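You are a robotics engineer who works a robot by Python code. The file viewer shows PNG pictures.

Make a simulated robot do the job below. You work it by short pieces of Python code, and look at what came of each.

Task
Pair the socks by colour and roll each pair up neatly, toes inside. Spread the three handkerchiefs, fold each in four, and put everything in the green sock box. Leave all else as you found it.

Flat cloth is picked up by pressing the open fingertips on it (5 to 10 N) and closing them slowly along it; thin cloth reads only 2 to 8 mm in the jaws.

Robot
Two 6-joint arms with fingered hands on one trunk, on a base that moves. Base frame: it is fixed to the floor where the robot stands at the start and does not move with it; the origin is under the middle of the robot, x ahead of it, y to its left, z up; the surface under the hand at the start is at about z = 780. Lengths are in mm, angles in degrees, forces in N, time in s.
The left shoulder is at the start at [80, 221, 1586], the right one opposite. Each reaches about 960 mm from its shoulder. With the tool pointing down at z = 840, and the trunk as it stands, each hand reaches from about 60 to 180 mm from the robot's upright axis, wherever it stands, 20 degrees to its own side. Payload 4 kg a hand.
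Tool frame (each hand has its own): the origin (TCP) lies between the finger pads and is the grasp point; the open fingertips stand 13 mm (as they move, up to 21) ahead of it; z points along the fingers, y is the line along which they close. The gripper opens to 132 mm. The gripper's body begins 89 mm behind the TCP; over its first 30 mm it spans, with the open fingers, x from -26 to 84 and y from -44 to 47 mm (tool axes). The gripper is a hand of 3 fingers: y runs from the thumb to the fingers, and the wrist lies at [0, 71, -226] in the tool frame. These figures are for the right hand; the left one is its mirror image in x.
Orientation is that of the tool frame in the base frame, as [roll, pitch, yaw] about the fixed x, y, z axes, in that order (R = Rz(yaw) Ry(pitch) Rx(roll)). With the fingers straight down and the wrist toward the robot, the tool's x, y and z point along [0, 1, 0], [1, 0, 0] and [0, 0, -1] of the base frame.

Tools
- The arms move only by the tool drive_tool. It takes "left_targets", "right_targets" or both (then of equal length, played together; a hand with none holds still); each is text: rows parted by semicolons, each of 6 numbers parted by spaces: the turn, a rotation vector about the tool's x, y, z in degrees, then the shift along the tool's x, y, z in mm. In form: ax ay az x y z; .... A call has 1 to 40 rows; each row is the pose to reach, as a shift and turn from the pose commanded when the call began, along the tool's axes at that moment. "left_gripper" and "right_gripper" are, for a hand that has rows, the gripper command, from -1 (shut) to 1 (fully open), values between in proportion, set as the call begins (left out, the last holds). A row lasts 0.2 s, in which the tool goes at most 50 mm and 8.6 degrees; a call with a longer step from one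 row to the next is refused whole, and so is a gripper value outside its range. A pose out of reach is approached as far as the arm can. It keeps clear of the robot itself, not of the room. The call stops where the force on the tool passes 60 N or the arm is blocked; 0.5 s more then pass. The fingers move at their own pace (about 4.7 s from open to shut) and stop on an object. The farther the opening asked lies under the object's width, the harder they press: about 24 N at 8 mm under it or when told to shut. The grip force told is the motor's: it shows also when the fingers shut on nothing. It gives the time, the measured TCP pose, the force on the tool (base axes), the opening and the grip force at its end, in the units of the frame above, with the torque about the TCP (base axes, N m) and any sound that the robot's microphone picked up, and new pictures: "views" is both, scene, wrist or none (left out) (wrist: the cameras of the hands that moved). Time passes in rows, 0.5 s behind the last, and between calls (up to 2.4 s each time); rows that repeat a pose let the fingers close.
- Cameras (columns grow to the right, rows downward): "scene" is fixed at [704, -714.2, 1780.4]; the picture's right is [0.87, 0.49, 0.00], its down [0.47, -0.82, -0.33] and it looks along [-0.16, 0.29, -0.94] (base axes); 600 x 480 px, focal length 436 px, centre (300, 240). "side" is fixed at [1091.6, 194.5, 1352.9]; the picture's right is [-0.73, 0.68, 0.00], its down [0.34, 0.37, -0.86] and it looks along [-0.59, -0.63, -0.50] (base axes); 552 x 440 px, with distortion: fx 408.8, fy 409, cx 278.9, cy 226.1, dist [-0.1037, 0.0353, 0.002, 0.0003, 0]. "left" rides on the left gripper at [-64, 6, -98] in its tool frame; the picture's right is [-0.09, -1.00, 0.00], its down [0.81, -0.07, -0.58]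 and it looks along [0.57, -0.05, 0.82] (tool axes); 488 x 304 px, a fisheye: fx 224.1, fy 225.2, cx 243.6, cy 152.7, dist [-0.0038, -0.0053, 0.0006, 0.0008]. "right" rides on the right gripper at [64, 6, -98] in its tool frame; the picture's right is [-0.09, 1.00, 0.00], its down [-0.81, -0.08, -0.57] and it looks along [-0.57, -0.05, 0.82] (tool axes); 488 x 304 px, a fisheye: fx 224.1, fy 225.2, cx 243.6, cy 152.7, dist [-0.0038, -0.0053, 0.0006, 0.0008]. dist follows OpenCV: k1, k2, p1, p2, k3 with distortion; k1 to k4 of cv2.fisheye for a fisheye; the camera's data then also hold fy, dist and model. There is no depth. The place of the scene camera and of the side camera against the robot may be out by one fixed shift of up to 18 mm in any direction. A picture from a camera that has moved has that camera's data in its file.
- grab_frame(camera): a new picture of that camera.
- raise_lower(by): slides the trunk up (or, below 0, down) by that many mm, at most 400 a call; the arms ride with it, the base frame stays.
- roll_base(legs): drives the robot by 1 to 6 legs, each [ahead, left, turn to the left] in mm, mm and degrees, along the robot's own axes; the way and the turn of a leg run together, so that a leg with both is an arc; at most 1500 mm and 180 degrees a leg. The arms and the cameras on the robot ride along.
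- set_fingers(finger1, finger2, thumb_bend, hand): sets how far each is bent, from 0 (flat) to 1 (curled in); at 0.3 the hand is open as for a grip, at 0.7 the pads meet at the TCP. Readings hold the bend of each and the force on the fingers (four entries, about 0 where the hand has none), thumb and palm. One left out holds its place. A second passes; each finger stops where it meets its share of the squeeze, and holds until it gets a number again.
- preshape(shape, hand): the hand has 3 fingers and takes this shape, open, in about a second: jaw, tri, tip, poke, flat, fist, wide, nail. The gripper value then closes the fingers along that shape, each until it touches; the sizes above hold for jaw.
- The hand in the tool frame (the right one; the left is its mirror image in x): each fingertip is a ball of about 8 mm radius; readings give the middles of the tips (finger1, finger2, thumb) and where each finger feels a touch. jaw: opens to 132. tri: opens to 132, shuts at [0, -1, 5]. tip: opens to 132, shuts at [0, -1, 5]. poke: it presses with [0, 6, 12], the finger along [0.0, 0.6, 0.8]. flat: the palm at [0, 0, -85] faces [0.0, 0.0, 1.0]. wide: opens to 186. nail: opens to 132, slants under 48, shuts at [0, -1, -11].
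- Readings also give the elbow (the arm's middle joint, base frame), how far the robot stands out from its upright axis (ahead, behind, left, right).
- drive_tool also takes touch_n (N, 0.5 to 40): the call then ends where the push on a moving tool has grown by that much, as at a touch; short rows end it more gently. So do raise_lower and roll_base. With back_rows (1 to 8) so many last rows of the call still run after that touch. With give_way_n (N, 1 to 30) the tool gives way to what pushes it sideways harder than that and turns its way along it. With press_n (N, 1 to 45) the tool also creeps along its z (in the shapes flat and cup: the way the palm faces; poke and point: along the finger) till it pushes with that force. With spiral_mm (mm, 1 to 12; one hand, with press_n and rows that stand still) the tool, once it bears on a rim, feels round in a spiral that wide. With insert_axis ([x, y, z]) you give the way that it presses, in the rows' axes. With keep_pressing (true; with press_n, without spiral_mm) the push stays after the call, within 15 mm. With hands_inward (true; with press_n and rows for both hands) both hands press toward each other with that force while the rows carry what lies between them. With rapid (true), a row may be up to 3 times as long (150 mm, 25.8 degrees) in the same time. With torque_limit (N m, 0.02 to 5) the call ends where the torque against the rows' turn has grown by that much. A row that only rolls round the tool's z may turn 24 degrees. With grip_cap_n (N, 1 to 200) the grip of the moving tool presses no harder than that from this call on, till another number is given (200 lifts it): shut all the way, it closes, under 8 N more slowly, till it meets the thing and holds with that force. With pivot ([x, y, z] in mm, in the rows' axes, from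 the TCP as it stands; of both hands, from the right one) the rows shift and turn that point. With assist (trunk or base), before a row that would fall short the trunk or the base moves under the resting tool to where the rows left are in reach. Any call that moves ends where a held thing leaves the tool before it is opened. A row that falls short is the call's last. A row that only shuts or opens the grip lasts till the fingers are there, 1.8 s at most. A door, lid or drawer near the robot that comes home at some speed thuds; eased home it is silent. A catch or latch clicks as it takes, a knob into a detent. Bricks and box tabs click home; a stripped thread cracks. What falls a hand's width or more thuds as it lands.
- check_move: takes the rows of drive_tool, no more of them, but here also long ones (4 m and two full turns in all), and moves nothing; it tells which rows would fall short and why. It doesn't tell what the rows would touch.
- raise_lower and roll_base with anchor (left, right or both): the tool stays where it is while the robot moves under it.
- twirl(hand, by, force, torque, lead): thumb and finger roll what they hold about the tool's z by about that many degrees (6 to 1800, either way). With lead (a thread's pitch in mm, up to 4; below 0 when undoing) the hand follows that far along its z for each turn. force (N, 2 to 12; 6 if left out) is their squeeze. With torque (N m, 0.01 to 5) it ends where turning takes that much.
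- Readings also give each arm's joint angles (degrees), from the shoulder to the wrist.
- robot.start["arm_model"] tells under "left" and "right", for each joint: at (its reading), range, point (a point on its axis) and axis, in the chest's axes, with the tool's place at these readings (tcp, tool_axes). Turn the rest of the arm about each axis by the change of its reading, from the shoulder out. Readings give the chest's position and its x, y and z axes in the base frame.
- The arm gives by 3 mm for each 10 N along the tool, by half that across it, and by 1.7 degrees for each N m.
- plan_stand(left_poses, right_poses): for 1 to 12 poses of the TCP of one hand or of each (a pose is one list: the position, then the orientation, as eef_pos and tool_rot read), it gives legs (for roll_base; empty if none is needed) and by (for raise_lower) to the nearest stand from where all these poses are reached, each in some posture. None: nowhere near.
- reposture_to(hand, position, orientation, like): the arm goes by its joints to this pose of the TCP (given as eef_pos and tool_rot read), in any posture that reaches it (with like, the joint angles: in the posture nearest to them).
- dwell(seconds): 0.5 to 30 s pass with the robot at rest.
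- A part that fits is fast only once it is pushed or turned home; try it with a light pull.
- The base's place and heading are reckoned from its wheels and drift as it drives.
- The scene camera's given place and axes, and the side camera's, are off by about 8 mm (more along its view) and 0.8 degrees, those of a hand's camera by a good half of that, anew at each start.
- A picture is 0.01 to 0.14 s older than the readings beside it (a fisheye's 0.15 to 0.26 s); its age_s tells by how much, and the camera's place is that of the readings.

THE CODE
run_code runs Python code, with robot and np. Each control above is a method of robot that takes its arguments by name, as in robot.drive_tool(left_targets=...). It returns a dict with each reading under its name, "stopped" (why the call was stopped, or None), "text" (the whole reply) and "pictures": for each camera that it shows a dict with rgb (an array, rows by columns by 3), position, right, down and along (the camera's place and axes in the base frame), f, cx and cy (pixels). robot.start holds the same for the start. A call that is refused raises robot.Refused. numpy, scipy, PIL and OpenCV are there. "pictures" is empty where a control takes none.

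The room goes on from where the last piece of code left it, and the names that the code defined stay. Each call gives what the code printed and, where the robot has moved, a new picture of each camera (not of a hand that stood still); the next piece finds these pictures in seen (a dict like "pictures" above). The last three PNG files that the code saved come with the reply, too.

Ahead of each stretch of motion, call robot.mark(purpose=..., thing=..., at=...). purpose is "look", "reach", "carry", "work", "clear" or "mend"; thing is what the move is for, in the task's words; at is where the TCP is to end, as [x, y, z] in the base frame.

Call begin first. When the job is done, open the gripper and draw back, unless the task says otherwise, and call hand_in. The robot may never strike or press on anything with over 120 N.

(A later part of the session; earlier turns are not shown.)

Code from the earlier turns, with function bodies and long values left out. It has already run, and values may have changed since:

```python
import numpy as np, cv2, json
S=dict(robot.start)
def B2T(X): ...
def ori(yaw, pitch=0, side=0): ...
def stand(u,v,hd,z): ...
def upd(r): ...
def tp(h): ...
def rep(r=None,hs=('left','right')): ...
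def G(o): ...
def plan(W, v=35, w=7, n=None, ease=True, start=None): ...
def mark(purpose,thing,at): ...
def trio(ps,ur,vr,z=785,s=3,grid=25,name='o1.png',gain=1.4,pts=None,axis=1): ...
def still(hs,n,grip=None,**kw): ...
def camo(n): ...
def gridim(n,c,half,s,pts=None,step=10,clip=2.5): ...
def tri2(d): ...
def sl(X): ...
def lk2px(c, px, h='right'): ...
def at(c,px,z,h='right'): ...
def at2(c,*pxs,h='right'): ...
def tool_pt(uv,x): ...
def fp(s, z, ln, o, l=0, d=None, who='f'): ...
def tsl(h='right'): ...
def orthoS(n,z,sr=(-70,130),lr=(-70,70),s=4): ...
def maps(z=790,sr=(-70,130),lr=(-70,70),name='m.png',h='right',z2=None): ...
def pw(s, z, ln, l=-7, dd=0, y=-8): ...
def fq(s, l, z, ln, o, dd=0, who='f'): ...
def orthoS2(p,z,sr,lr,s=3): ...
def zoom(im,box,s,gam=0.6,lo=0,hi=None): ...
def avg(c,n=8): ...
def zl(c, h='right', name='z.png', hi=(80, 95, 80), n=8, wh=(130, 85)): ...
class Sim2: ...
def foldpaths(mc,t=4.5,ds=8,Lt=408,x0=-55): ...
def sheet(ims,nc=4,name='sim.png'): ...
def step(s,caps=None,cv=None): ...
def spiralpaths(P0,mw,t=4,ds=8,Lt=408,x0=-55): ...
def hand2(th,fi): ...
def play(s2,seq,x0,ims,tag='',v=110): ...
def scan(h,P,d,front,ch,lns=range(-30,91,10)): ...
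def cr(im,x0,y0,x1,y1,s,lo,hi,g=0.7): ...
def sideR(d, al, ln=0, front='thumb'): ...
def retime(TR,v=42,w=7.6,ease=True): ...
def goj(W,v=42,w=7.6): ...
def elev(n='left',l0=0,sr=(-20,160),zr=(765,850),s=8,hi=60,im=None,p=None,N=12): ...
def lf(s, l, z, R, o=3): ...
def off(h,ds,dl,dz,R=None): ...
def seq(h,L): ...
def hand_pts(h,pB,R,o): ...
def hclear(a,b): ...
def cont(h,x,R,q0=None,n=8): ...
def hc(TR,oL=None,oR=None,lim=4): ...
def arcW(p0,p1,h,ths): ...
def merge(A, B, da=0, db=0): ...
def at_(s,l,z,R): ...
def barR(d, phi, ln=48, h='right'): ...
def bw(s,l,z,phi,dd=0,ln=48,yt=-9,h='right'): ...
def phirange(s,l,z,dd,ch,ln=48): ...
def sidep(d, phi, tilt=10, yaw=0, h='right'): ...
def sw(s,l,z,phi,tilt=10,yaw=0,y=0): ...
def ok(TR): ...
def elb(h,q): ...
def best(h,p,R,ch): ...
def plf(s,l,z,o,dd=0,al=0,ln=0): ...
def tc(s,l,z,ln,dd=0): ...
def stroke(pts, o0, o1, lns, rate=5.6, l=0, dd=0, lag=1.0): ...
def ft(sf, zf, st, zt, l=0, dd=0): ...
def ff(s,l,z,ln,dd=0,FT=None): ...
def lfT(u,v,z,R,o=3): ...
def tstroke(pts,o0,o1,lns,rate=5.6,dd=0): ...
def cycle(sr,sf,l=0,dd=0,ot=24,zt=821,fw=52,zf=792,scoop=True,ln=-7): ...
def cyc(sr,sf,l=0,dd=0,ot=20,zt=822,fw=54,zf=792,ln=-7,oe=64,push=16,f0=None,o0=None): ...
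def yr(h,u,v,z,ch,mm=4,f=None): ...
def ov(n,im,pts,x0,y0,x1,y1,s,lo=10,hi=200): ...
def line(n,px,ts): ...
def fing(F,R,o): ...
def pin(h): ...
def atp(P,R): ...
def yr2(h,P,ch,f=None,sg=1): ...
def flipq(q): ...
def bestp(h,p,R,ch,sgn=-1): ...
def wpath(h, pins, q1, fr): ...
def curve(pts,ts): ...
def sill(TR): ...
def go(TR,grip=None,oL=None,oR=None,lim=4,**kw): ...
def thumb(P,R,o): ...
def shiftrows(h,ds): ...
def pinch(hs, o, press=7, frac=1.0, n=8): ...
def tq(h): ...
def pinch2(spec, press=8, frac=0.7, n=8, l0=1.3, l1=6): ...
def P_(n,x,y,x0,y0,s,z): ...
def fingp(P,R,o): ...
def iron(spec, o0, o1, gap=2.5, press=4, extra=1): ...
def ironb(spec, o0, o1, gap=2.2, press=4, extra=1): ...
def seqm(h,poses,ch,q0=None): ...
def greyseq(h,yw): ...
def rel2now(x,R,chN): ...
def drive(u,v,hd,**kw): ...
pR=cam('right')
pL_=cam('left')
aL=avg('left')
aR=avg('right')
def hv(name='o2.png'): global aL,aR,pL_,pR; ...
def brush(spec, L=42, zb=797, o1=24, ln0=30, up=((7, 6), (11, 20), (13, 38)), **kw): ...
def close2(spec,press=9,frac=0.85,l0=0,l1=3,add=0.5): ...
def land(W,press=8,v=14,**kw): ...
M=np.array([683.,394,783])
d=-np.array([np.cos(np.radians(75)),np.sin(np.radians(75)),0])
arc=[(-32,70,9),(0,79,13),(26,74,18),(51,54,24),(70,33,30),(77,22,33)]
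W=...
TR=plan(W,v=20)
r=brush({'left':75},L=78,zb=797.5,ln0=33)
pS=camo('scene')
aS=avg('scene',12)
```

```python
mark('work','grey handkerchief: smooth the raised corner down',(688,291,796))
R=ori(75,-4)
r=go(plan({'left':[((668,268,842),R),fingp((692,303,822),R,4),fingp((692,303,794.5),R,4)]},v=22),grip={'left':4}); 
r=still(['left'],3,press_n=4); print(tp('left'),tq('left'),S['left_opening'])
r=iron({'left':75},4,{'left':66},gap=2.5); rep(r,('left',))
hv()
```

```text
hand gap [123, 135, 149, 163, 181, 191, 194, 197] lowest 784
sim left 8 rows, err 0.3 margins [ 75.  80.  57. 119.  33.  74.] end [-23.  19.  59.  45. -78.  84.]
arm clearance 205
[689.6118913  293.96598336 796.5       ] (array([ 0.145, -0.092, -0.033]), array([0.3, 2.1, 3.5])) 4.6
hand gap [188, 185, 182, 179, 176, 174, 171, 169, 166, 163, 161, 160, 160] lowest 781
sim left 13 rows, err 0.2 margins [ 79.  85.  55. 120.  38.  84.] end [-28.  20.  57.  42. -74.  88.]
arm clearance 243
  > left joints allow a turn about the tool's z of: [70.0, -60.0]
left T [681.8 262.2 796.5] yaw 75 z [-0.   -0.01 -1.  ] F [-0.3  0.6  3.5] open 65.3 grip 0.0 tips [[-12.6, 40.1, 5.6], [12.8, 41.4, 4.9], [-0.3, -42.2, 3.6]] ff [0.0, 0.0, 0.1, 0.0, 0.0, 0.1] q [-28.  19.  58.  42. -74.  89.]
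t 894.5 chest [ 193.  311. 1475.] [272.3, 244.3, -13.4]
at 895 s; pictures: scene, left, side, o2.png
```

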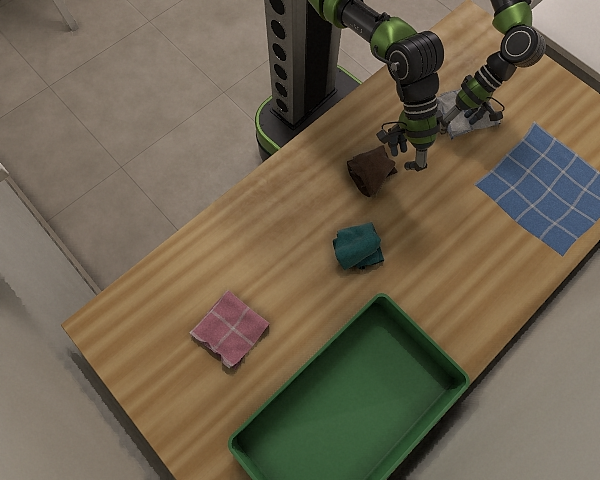

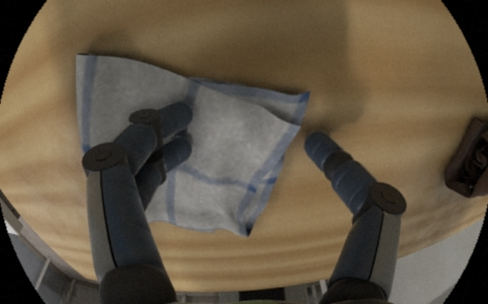

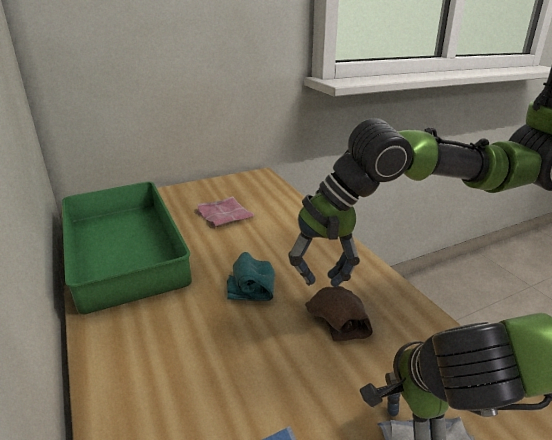

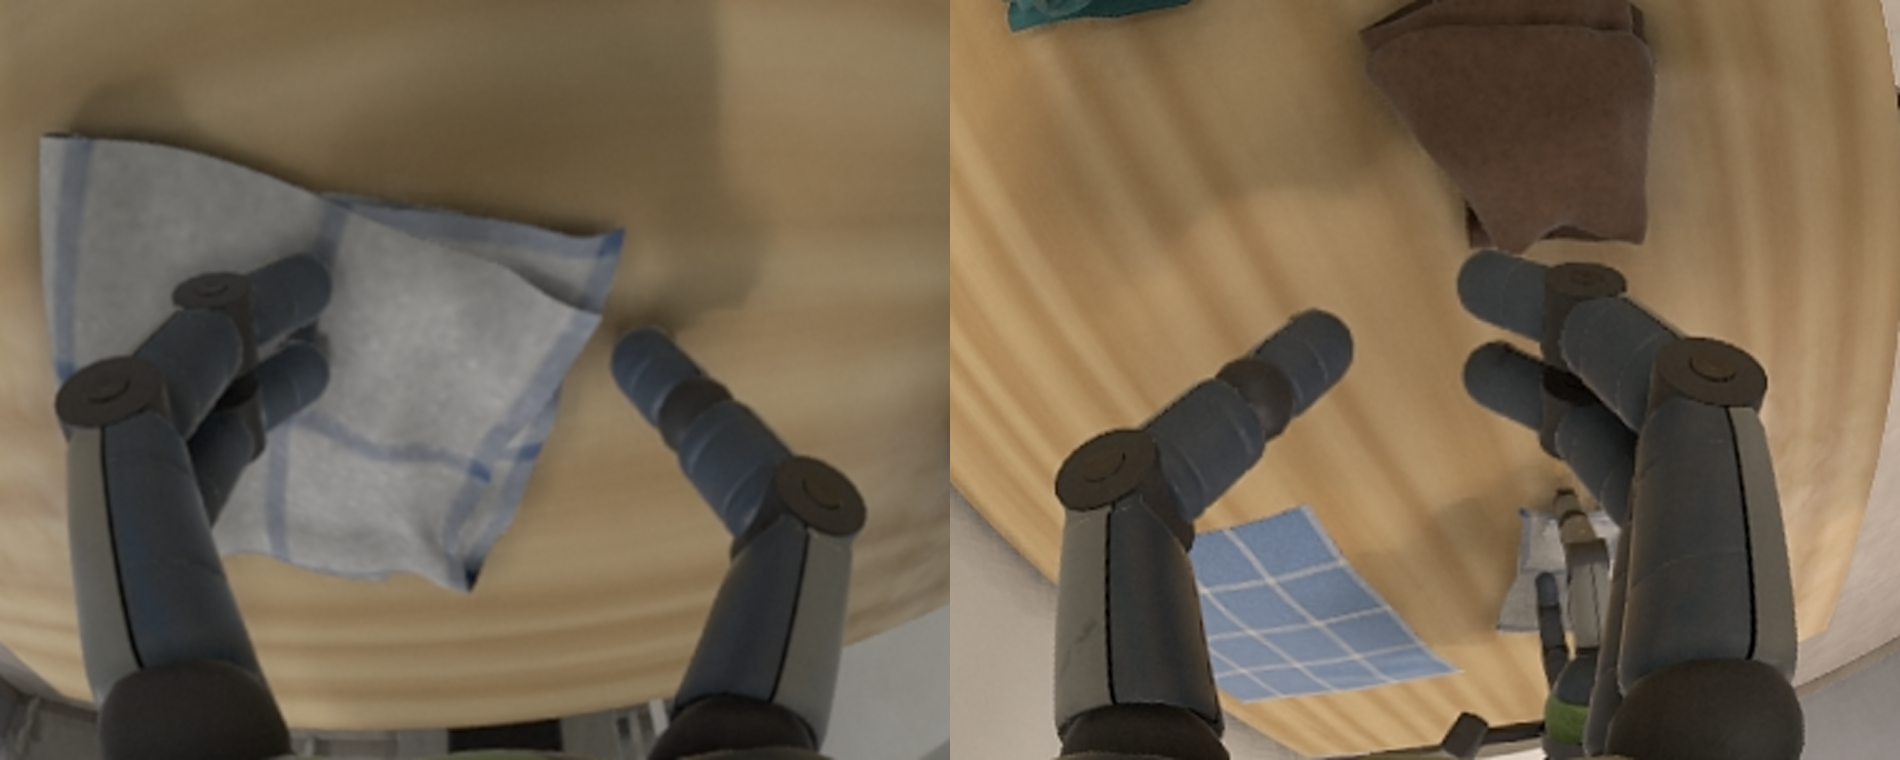

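```python
def blueseq(h,yw,um=795):
    v0,u0=((402,828) if h=='left' else (186,836))
    return [((u0,v0,830),ori(yw,0)),((u0,v0,795),ori(yw,0)),atp((um-20,v0,875),ori(yw,8)),atp((um+64,v0,842),ori(yw,22)),atp((um+100,v0,803),ori(yw,30)),((um+125,v0,800),ori(yw,0)),((um+170,v0,840),ori(yw,-5))]
for bu,bv,hd,z in [(335,175,3,1475),(335,175,3,1440),(335,150,3,1440),(335,120,3,1440),(335,120,3,1410),(335,120,10,1430),(335,80,10,1430)]:
    ch=stand(bu,bv,hd,z); print('--',bu,bv,hd,z)
    for h,yw in(('left',178),('left',172),('right',180)):
        ms,qs=seqm(h,blueseq(h,yw),ch); print(h,yw,ms,[int(q[5]) for q in qs],[int(q[2]) for q in qs])
    print('f2 left',seqm('left',[((860,410,795),ori(90,0)),atp((860,290,865),ori(90,13)),atp((860,215,804),ori(90,33)),((860,110,840),ori(90,-5))],ch)[0],'f2 right',seqm('right',[((860,410,795),ori(90,0)),atp((860,290,865),ori(90,13)),atp((860,215,804),ori(90,33)),((860,110,840),ori(90,-5))],ch)[0])
```

```text
-- 335 175 3 1475
left 178 [-5, -4, -5, -6, -6, -4, -4] [177, 176, 177, 178, 178, 176, 176] [93, 86, 106, 74, 39, 69, 70]
left 172 [5, 6, 2, 0, 0, 6, 7] [167, 166, 170, 172, 172, 166, 165] [92, 86, 106, 74, 39, 68, 70]
right 180 [32, 34, 24, 20, 8, 33, 32] [-138, -135, -143, -152, -154, -139, -140] [83, 76, 98, 66, 18, 60, 62]
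f2 left [27, 27, 39, 46] f2 right [-296, 13, 31, 10]
-- 335 175 3 1440
left 178 [-5, -5, -6, -6, -6, -5, -5] [177, 177, 178, 178, 178, 177, 177] [99, 93, 111, 80, 51, 76, 77]
left 172 [4, 5, 1, 0, 0, 5, 5] [168, 167, 171, 172, 172, 167, 167] [99, 92, 111, 80, 51, 76, 77]
right 180 [31, 32, 25, 19, 17, 29, 28] [-141, -138, -144, -153, -155, -143, -144] [90, 83, 103, 73, 40, 68, 69]
f2 left [22, 21, 35, 42] f2 right [-275, 7, 25, 5]
-- 335 150 3 1440
left 178 [0, 1, -1, -3, -3, 0, 0] [172, 171, 173, 175, 175, 172, 172] [99, 92, 111, 80, 51, 76, 77]
left 172 [8, 10, 5, 3, 2, 9, 9] [164, 162, 167, 169, 170, 163, 163] [98, 92, 111, 80, 51, 76, 76]
right 180 [34, 36, 29, 22, 19, 33, 31] [-138, -135, -142, -150, -153, -139, -141] [87, 81, 100, 70, 34, 65, 66]
f2 left [21, 20, 34, 39] f2 right [-293, 8, 25, 4]
-- 335 120 3 1440
left 178 [6, 7, 4, 1, 0, 5, 4] [166, 165, 168, 171, 172, 167, 168] [98, 92, 110, 79, 50, 75, 76]
left 172 [14, 16, 10, 7, 6, 14, 14] [158, 156, 162, 165, 166, 158, 158] [98, 92, 110, 79, 50, 75, 76]
right 180 [38, 40, 33, 25, 10, 37, 35] [-134, -131, -138, -147, -149, -135, -137] [83, 77, 97, 65, 20, 61, 62]
f2 left [19, 18, 32, 37] f2 right [-313, 10, 26, 4]
-- 335 120 3 1410
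left 178 [5, 6, 3, 1, 0, 4, 3] [167, 166, 169, 171, 172, 168, 169] [103, 97, 114, 84, 58, 81, 81]
left 172 [13, 14, 10, 6, 5, 12, 12] [159, 158, 162, 166, 167, 160, 160] [103, 97, 114, 84, 58, 81, 81]
right 180 [35, 38, 31, 24, 22, 34, 32] [-137, -134, -140, -148, -150, -138, -140] [88, 82, 101, 71, 38, 67, 68]
f2 left [15, 14, 27, 33] f2 right [-298, 5, 21, 0]
-- 335 120 10 1430
left 178 [4, 5, 2, 0, -1, 3, 3] [168, 167, 170, 172, 173, 169, 169] [95, 89, 107, 74, 40, 71, 71]
left 172 [12, 13, 8, 6, 5, 12, 12] [160, 159, 164, 166, 167, 160, 160] [95, 89, 107, 74, 41, 71, 71]
right 180 [33, 33, 28, 24, 22, 35, 33] [-135, -132, -138, -148, -150, -137, -139] [91, 84, 103, 75, 46, 71, 72]
f2 left [20, 18, 33, 37] f2 right [-287, 4, 22, 0]
-- 335 80 10 1430
left 178 [10, 12, 8, 4, 3, 9, 9] [162, 160, 164, 168, 169, 163, 163] [94, 88, 106, 73, 38, 70, 70]
left 172 [18, 20, 14, 10, 9, 18, 18] [154, 152, 158, 162, 163, 154, 154] [94, 87, 106, 73, 39, 69, 69]
right 180 [39, 40, 33, 28, 25, 40, 38] [-131, -127, -134, -144, -146, -132, -134] [85, 79, 98, 69, 35, 64, 66]
f2 left [18, 16, 31, 33] f2 right [-314, 7, 23, 0]
at 895 s; pictures: none, as the robot has not moved
```

```python
chN=stand(335,100,8,1475)
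pL,RL=rel2now((826,402,900),ori(176,0),chN); pR_,RR_=rel2now((836,186,900),ori(177,0),chN); print(B2T(pL),B2T(pR_))
mark('reach','blue handkerchief: near corners',(826,402,855))
W={'left':[((683,266,825),ori(75,0)),((695,400,885),ori(115,0)),(tuple(B2T(pL)),RL)],'right':[((682,30,912),ori(161,0)),((690,150,908),ori(165,0)),(tuple(B2T(pR_)),RR_)]}
r=go(plan(W,v=42,w=7.8),grip={'left':26,'right':26}); rep(r)
if not r['stopped']:
    r=drive(335,100,8); rep(r,())
if not r['stopped']:
    r=upd(robot.raise_lower(by=-45)); rep(r)
hv(); pS=camo('scene'); aS=avg('scene',12)
trio([dict(pS,rgb=aS),dict(pL_,rgb=aL),dict(pR,rgb=aR)],(560,1110),(120,470),z=778,s=1.75,grid=25,name='o1.png',gain=1.1)
```

```text
[705.89864122 572.78892824 899.18655334] [698.53370565 356.67608319 899.04859144]
hand gap [146, 133, 129, 133, 141, 151, 159, 160, 158, 154, 149, 143, 136, 128, 120, 116] lowest 801
sim left 16 rows, err 0.1 margins [ 79.  66.  47. 123.  37.   9.] end [  3.   0. 100.  11. -62. 163.]
sim right 16 rows, err 0.2 margins [ 72.  59.  37. 135.  44.   4.] end [ -35.    9.   90.  -29.  -71. -132.]
arm clearance 216
  > left joints allow a turn about the tool's z of: [100.0, 0.0]
  > right joints allow a turn about the tool's z of: [80.0, -30.0]
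left T [705.2 574.6 895.1] yaw 172 z [-0.   -0.01 -1.  ] F [-0.3  0.4 -1. ] open 25.7 grip 0.1 tips [[-11.9, 19.9, 4.6], [11.7, 21.3, 5.2], [0.6, -22.2, 4.1]] ff [0.1, 0.0, 0.1, 0.0, 0.0, 0.0] q [  4.  -0. 100.  12. -62. 162.]
right T [699.9 356.  899.7] yaw 172 z [ 0.  0. -1.] F [0.  0.9 0.8] open 25.4 grip 0.0 tips [[12.0, 21.4, 6.2], [-11.5, 21.3, 4.5], [0.2, -22.3, 3.6]] ff [0.0, 0.0, 0.0, 0.0, 0.0, 0.0] q [ -35.    8.   91.  -29.  -71. -132.]
t 898.9 chest [ 194.  313. 1475.] [272.3, 244.3, -13.4]
t 901.6 chest [ 338.  106. 1475.] [348.8, 1.7, -8.3]
left T [827.  409.9 850.7] yaw 176 z [-0.   -0.01 -1.  ] F [-0.6  1.2 -0.7] open 25.7 grip 0.1 tips [[-11.9, 19.9, 4.6], [11.7, 21.3, 5.2], [0.6, -22.2, 4.1]] ff [0.0, 0.0, 0.1, 0.1, 0.0, 0.1] q [  4.  -0. 100.  12. -62. 162.]
right T [839.7 191.8 855. ] yaw 177 z [-0.01  0.   -1.  ] F [-0.1  0.6 -0.2] open 25.4 grip 0.0 tips [[12.0, 21.4, 6.2], [-11.5, 21.3, 4.5], [0.2, -22.3, 3.6]] ff [0.1, 0.0, 0.0, 0.0, 0.0, 0.0] q [ -34.    8.   91.  -29.  -71. -132.]
t 902.6 chest [ 339.  105. 1430.] [348.8, 1.8, -8.3]
at 903 s; pictures: scene, right, left, side, o2.png, o1.png
```

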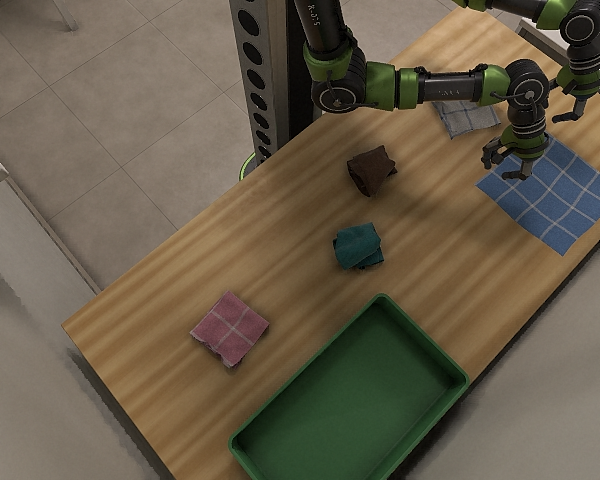

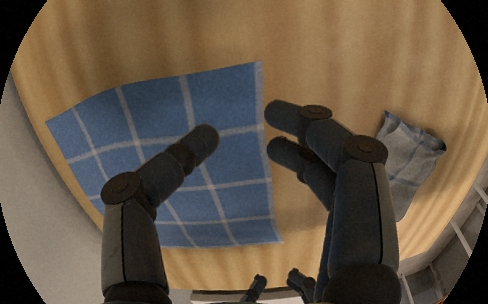

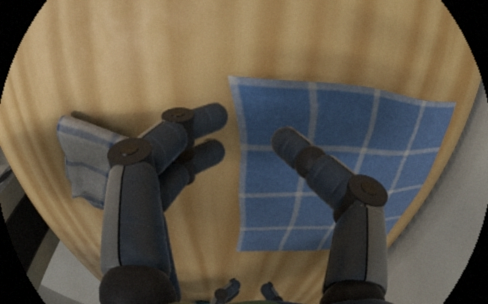

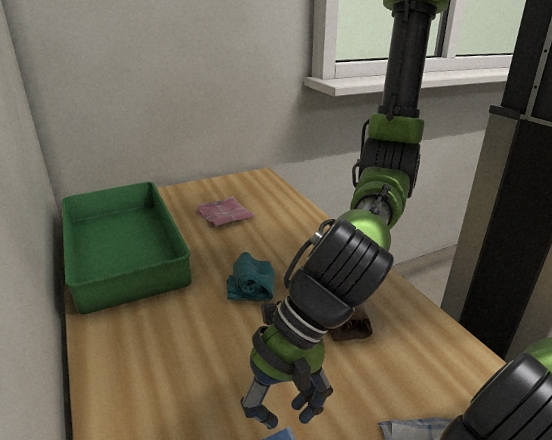

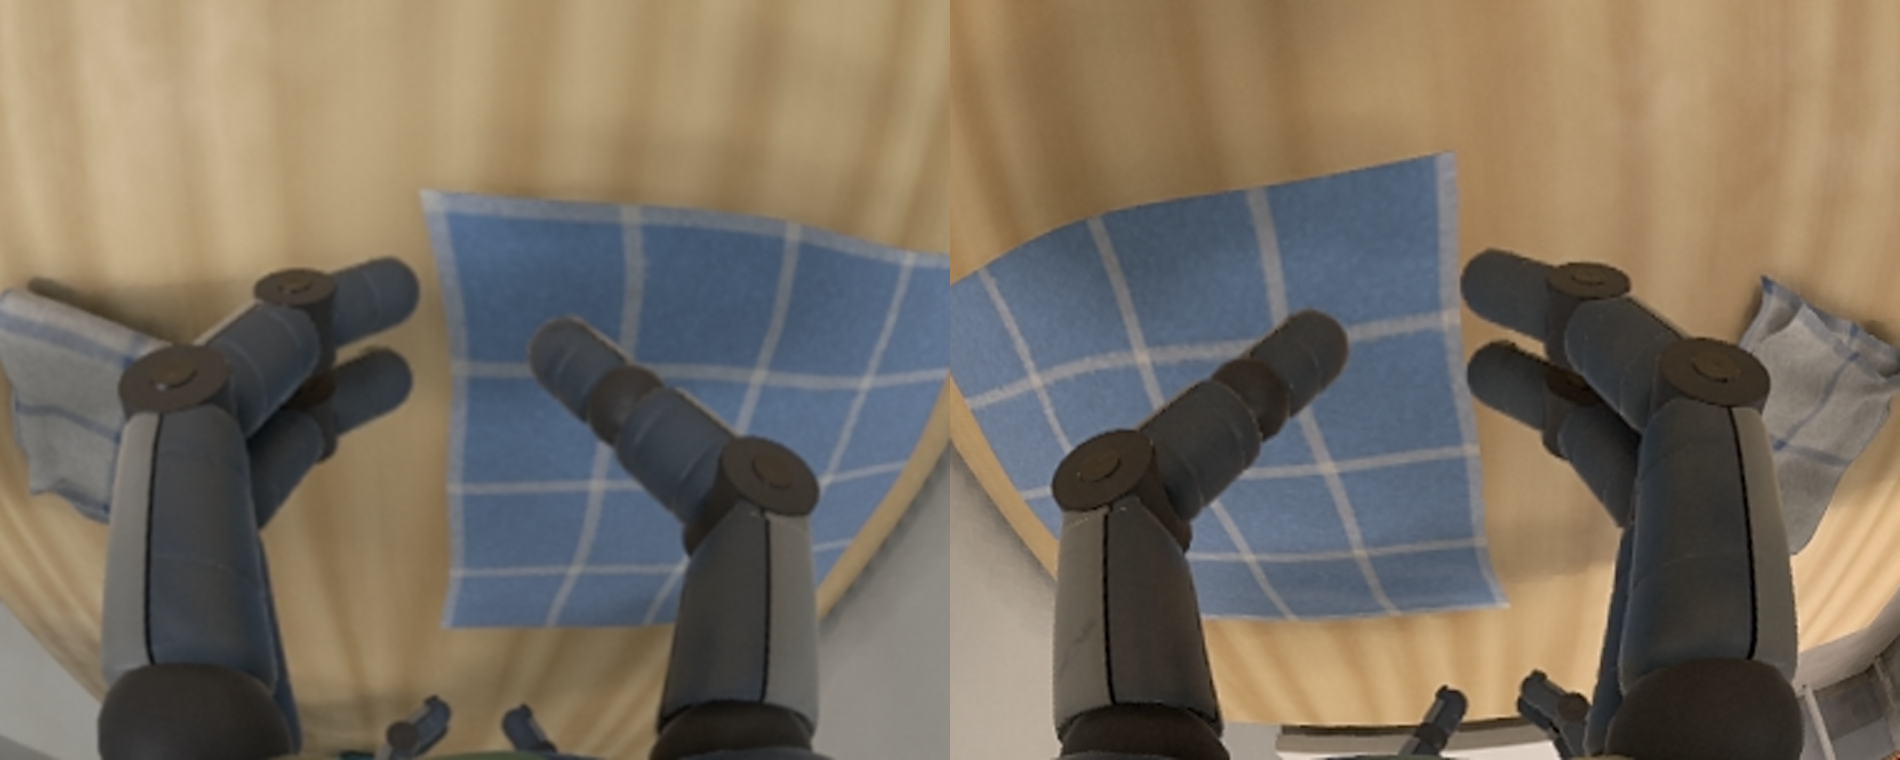

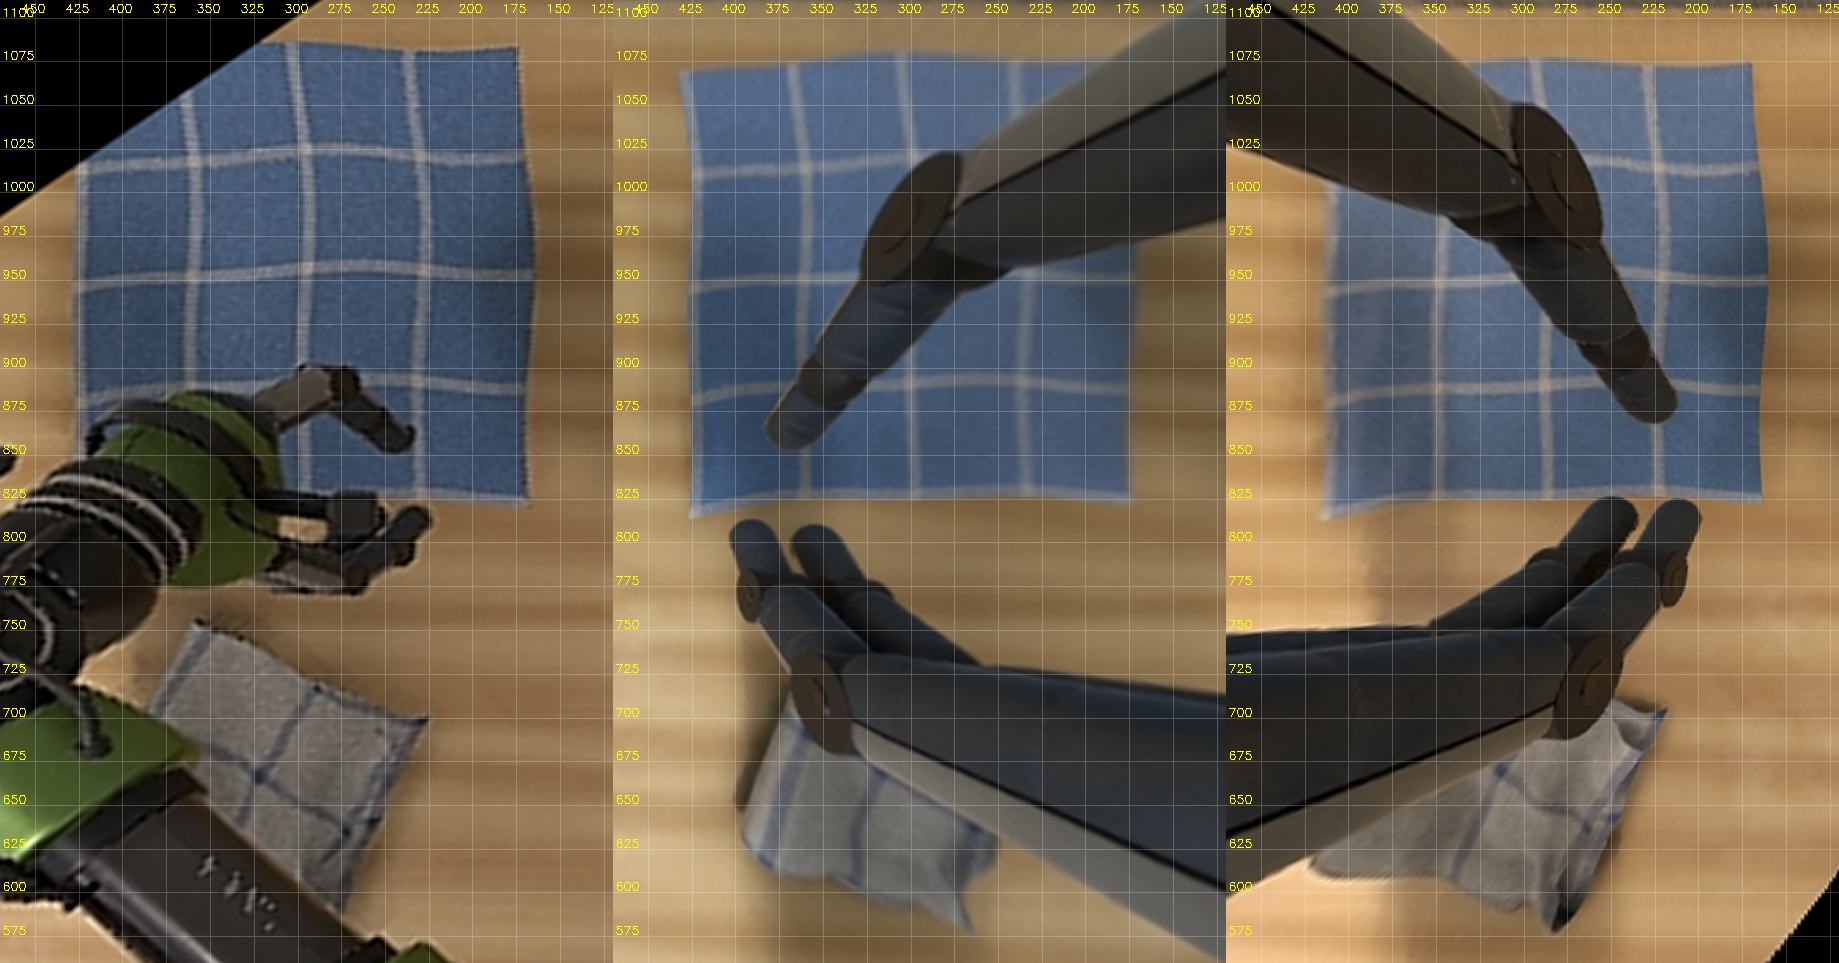

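```python
mark('reach','blue handkerchief: near corners',(830,404,795))
RL=ori(178,-0.6); RR=ori(177,-0.6)
r=land({'left':[fingp((808,406,815),RL,28),fingp((808.5,406,793),RL,28)],'right':[fingp((814,187.5,815),RR,28),fingp((814,187.5,793),RR,28)]},press=8,v=20,grip={'left':29,'right':29}); hv()
```

```text
hand gap [120, 119, 118, 118, 118] lowest 784
sim left 5 rows, err 0.3 margins [104.  66.  48. 153.  54.   8.] end [  3.   0.  91.  10. -52. 164.]
sim right 5 rows, err 0.1 margins [ 73.  73.  57. 132.  45.  40.] end [ -34.    8.   82.  -32.  -63. -126.]
arm clearance 216
left free [-0.3  1.  -0.5] F 11.7 centre of load y 15.5 (+ = fingers) x -5.6 [5.9, 3.1, 0.0, 0.0, 0.0, 0.1] [[-12.5, 22.5, 4.3], [11.6, 22.4, 5.8], [0.5, -24.1, 3.6]] [830.2 404.6 794.4]
right free [-0.2  1.  -0.1] F 13.1 centre of load y 14.2 (+ = fingers) x 3.4 [6.2, 3.8, 0.1, 0.0, 0.0, 0.1] [[12.8, 22.8, 4.6], [-11.9, 21.9, 4.3], [0.3, -23.6, 3.9]] [835.1 186.  794.2]
at 906 s; pictures: scene, right, left, side, o2.png
```

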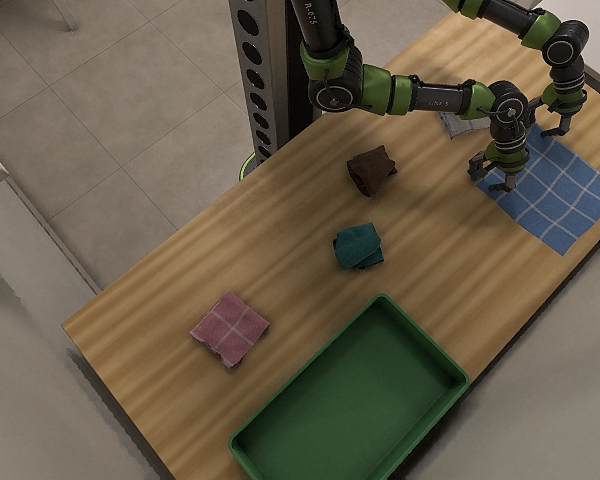

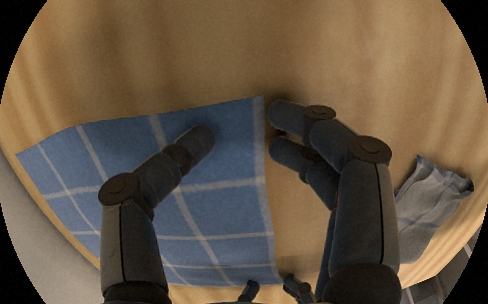

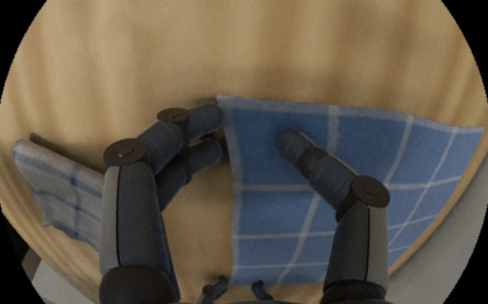

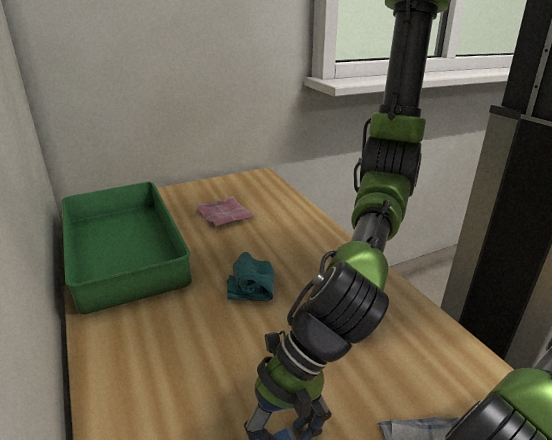

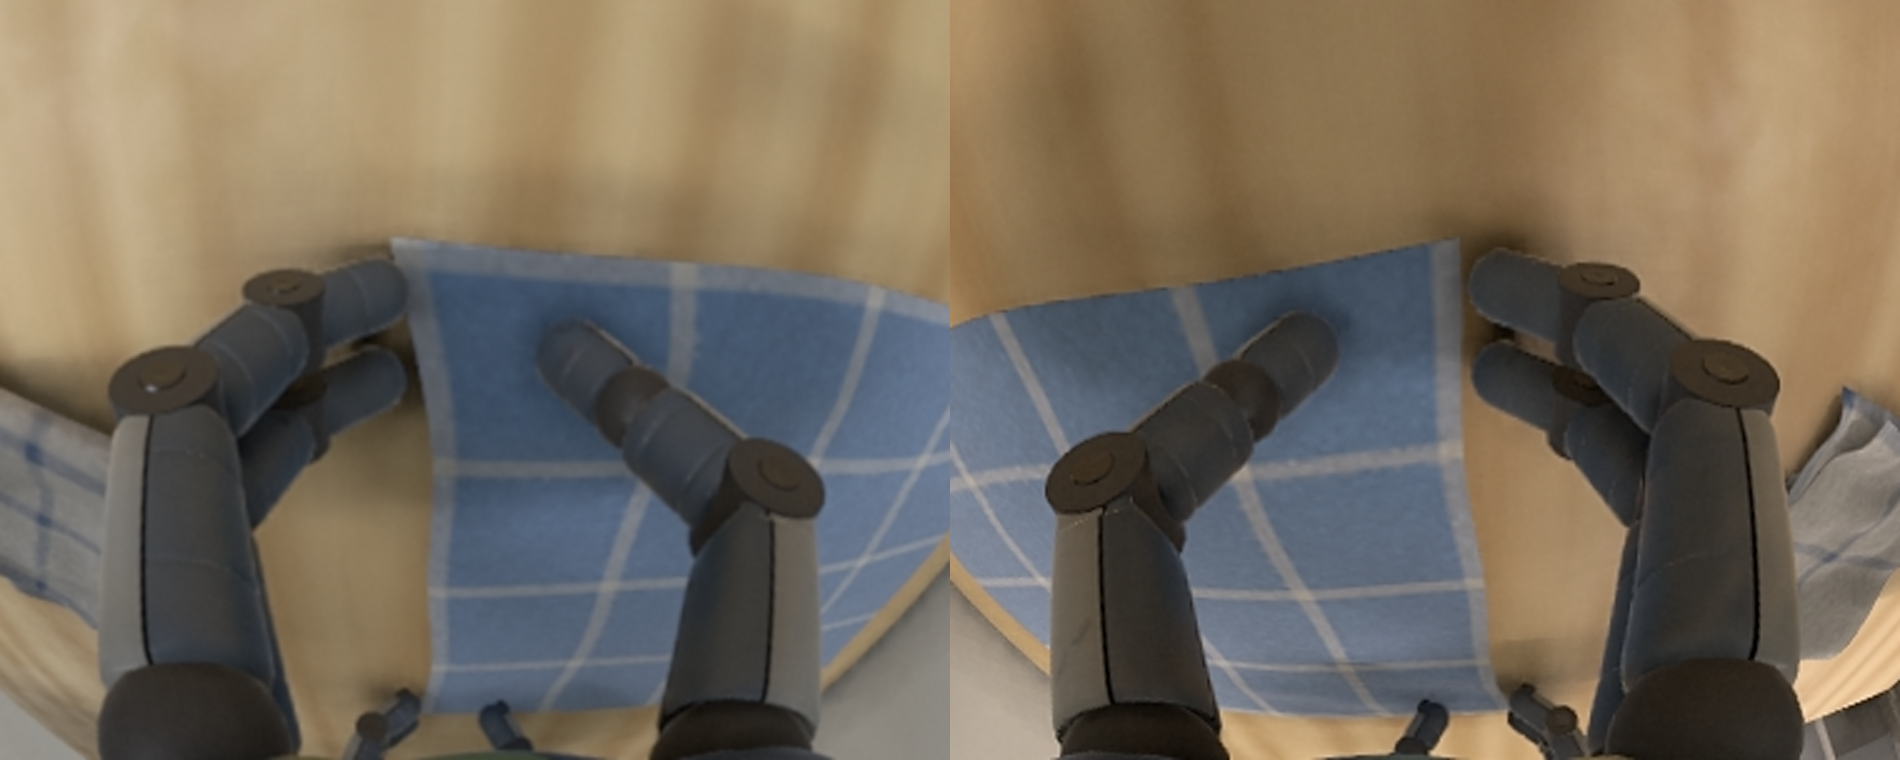

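```python
r=close2({'left':(178,29),'right':(177,29)},press=8,frac=0.8,l0=-0.2,l1=4,add=0.7); rep(r)
if min(S['left_finger_force'],S['right_finger_force'])<15: r=still(['left','right'],2,grip={'left':0,'right':0}); print(S['left_finger_force'],S['right_finger_force'])
hv('o1.png')
PL,PR=pin('left'),pin('right'); print(PL,PR)
assert abs(PL[0]-842)<12 and abs(PL[1]-404)<8 and abs(PR[0]-847)<12 and abs(PR[1]-186)<8
mark('work','blue handkerchief: fold it in half',(830,403,845))
W={'left':[atp(PL+[0,0,22],ori(177,4)),atp(PL+[-10,-1,52],ori(176,6))],'right':[atp(PR+[0,0,22],ori(177,4)),atp(PR+[-10,1,52],ori(177,6))]}
r=go(plan(W,v=14)); rep(r); hv()
```

```text
sim left 8 rows, err 0.1 margins [105.  67.  58. 154.  61.   7.] end [  2.   5.  85.   9. -54. 165.]
sim right 8 rows, err 0.1 margins [ 73.  75.  67. 133.  53.  43.] end [ -32.   11.   77.  -28.  -62. -129.]
arm clearance 216
  > left joints allow a turn about the tool's z of: [130.0, 0.0]
  > right joints allow a turn about the tool's z of: [310.0, -30.0]
left T [845.5 403.5 794.5] yaw 178 z [-0.04 -0.   -1.  ] F [-0.6 -0.5  6.5] open 0.0 grip 24.0 tips [[-12.0, 3.2, 5.2], [12.6, 4.0, 7.1], [0.6, -2.7, 3.5]] ff [0.1, 0.0, 0.1, 0.1, 0.0, 0.0] q [  2.   4.  86.  10. -54. 165.]
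right T [850.3 185.8 794.4] yaw 177 z [-0.04  0.01 -1.  ] F [-1.   0.9  8.8] open 0.0 grip 23.4 tips [[11.6, 1.6, 5.3], [-12.3, 5.4, 5.7], [0.7, -3.9, 3.2]] ff [0.0, 0.0, 0.0, 0.0, 0.1, 0.0] q [ -32.   11.   78.  -28.  -62. -129.]
t 908.0 chest [ 337.  105. 1430.] [348.7, 1.8, -8.3]
[845.31884195 403.46922254 790.00434463] [850.10016116 185.80594495 789.90368686]
hand gap [118, 118, 117, 117, 116, 116] lowest 785
sim left 6 rows, err 0.2 margins [105.  71.  53. 155.  49.   7.] end [  1.   5.  94.   8. -66. 165.]
sim right 6 rows, err 0.3 margins [ 75.  77.  60. 137.  42.  37.] end [ -32.   11.   87.  -23.  -73. -135.]
arm clearance 215
  > left joints allow a turn about the tool's z of: [100.0, 0.0]
  > right joints allow a turn about the tool's z of: [80.0, -30.0]
left T [835.  402.5 842.3] yaw 176 z [-0.1   0.01 -0.99] F [-0.3  0.6 -0.6] open 0.0 grip 23.7 tips [[-12.0, 3.2, 5.2], [11.8, 1.1, 3.3], [-0.2, -2.3, 2.4]] ff [0.1, 0.0, 0.0, 0.1, 0.1, 0.0] q [  2.   4.  95.   8. -66. 165.]
right T [840.  186.6 842.4] yaw 177 z [-0.1   0.   -0.99] F [ 0.2  0.8 -0.2] open 0.0 grip 3.4 tips [[12.1, 2.9, 5.4], [-12.0, 4.2, 4.7], [0.2, -2.8, 3.0]] ff [0.0, 0.1, 0.0, 0.0, 0.1, 0.1] q [ -32.   11.   87.  -24.  -73. -135.]
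t 910.2 chest [ 339.  105. 1430.] [348.8, 1.8, -8.3]
at 910 s; pictures: scene, right, left, side, o1.png, o2.png
```

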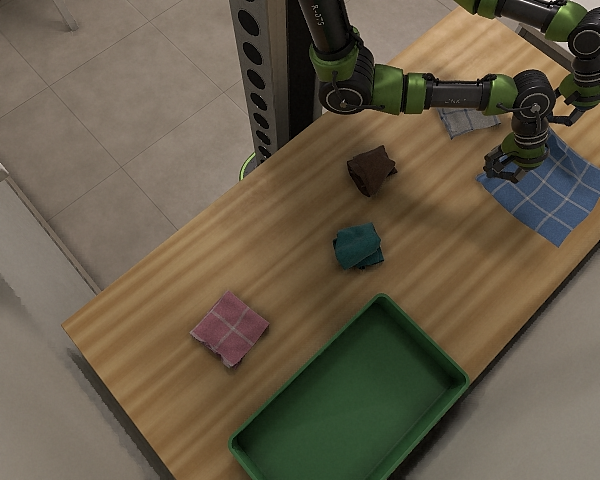

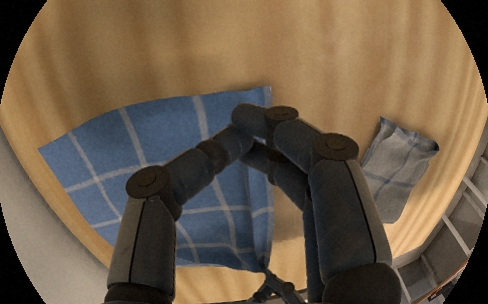

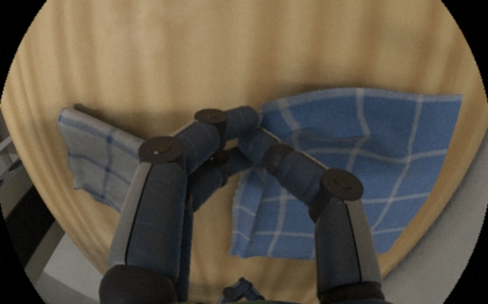

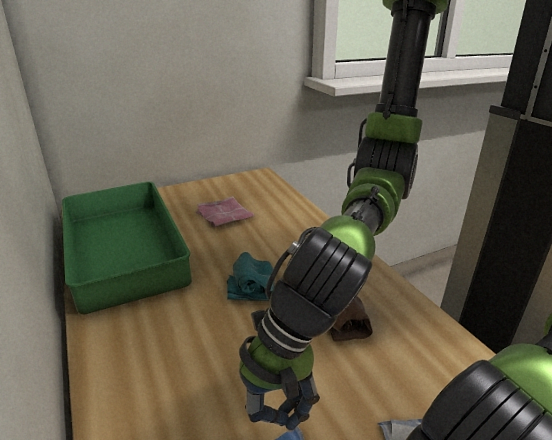

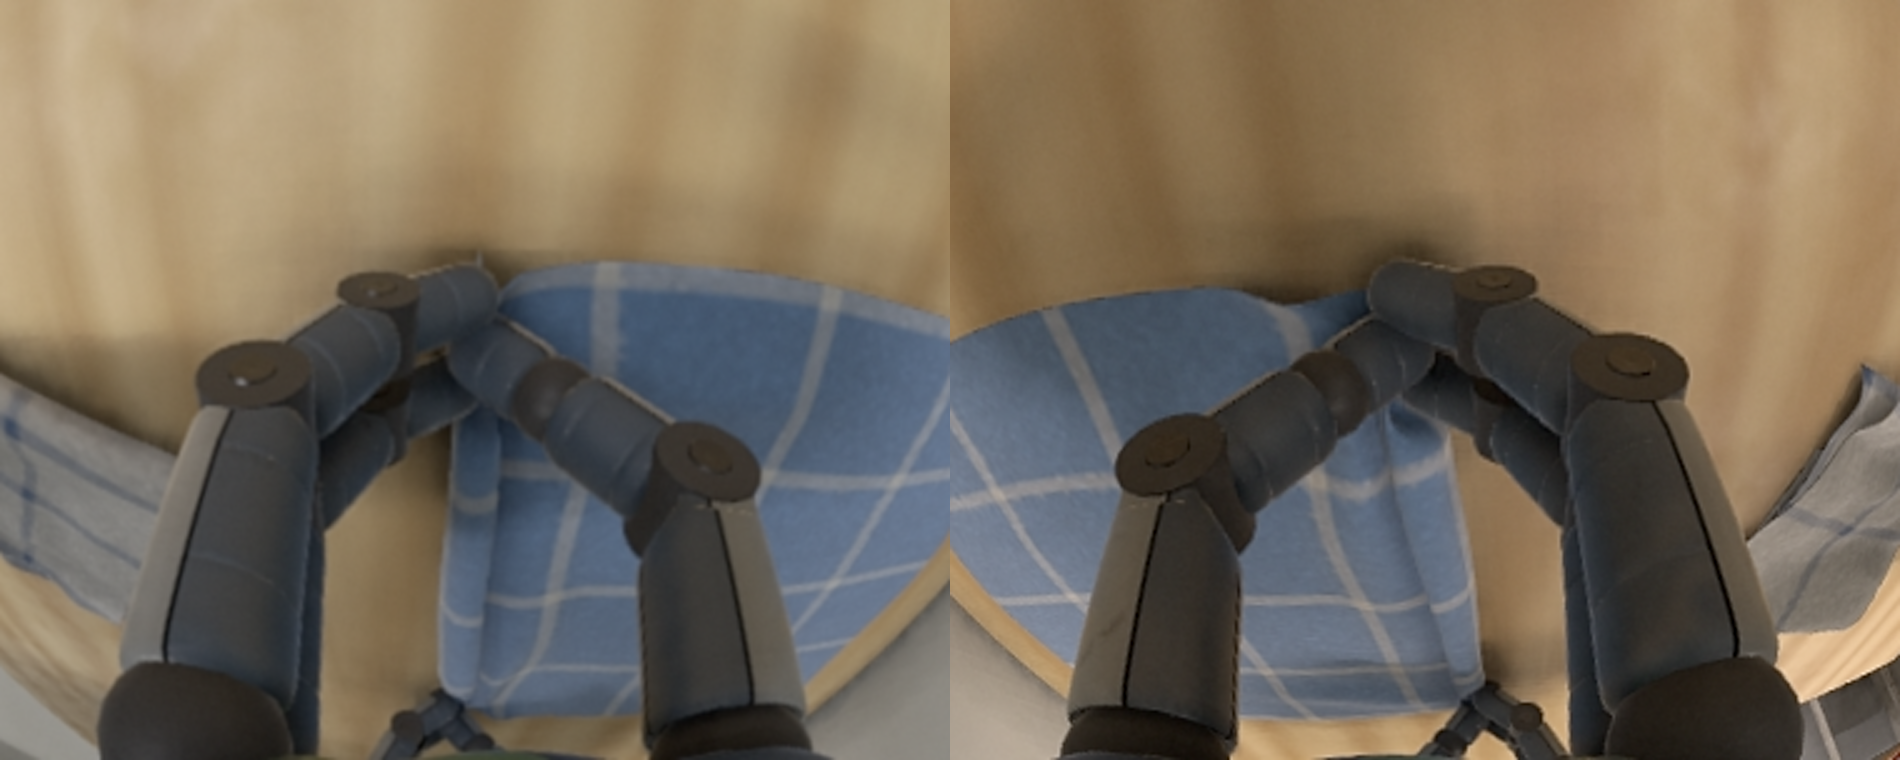

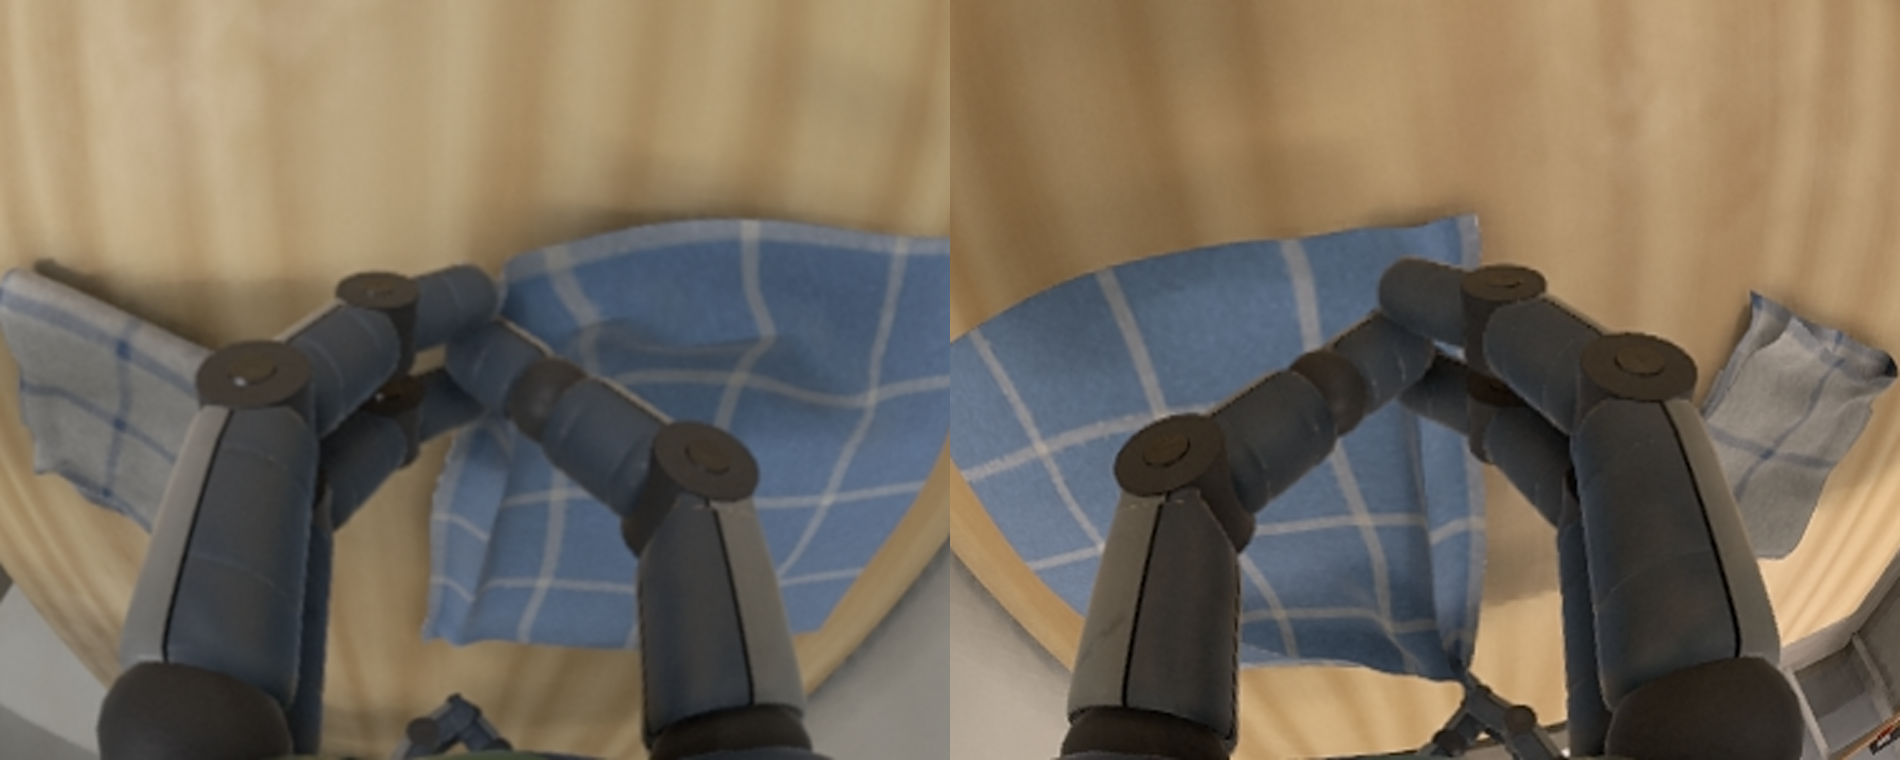

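```python
trio([dict(pL_,rgb=aL),dict(pR,rgb=aR)],(770,1100),(130,470),z=779,s=2.7,grid=25,name='o1.png',gain=1.2)
```

```text
at 910 s; pictures: o1.png
```

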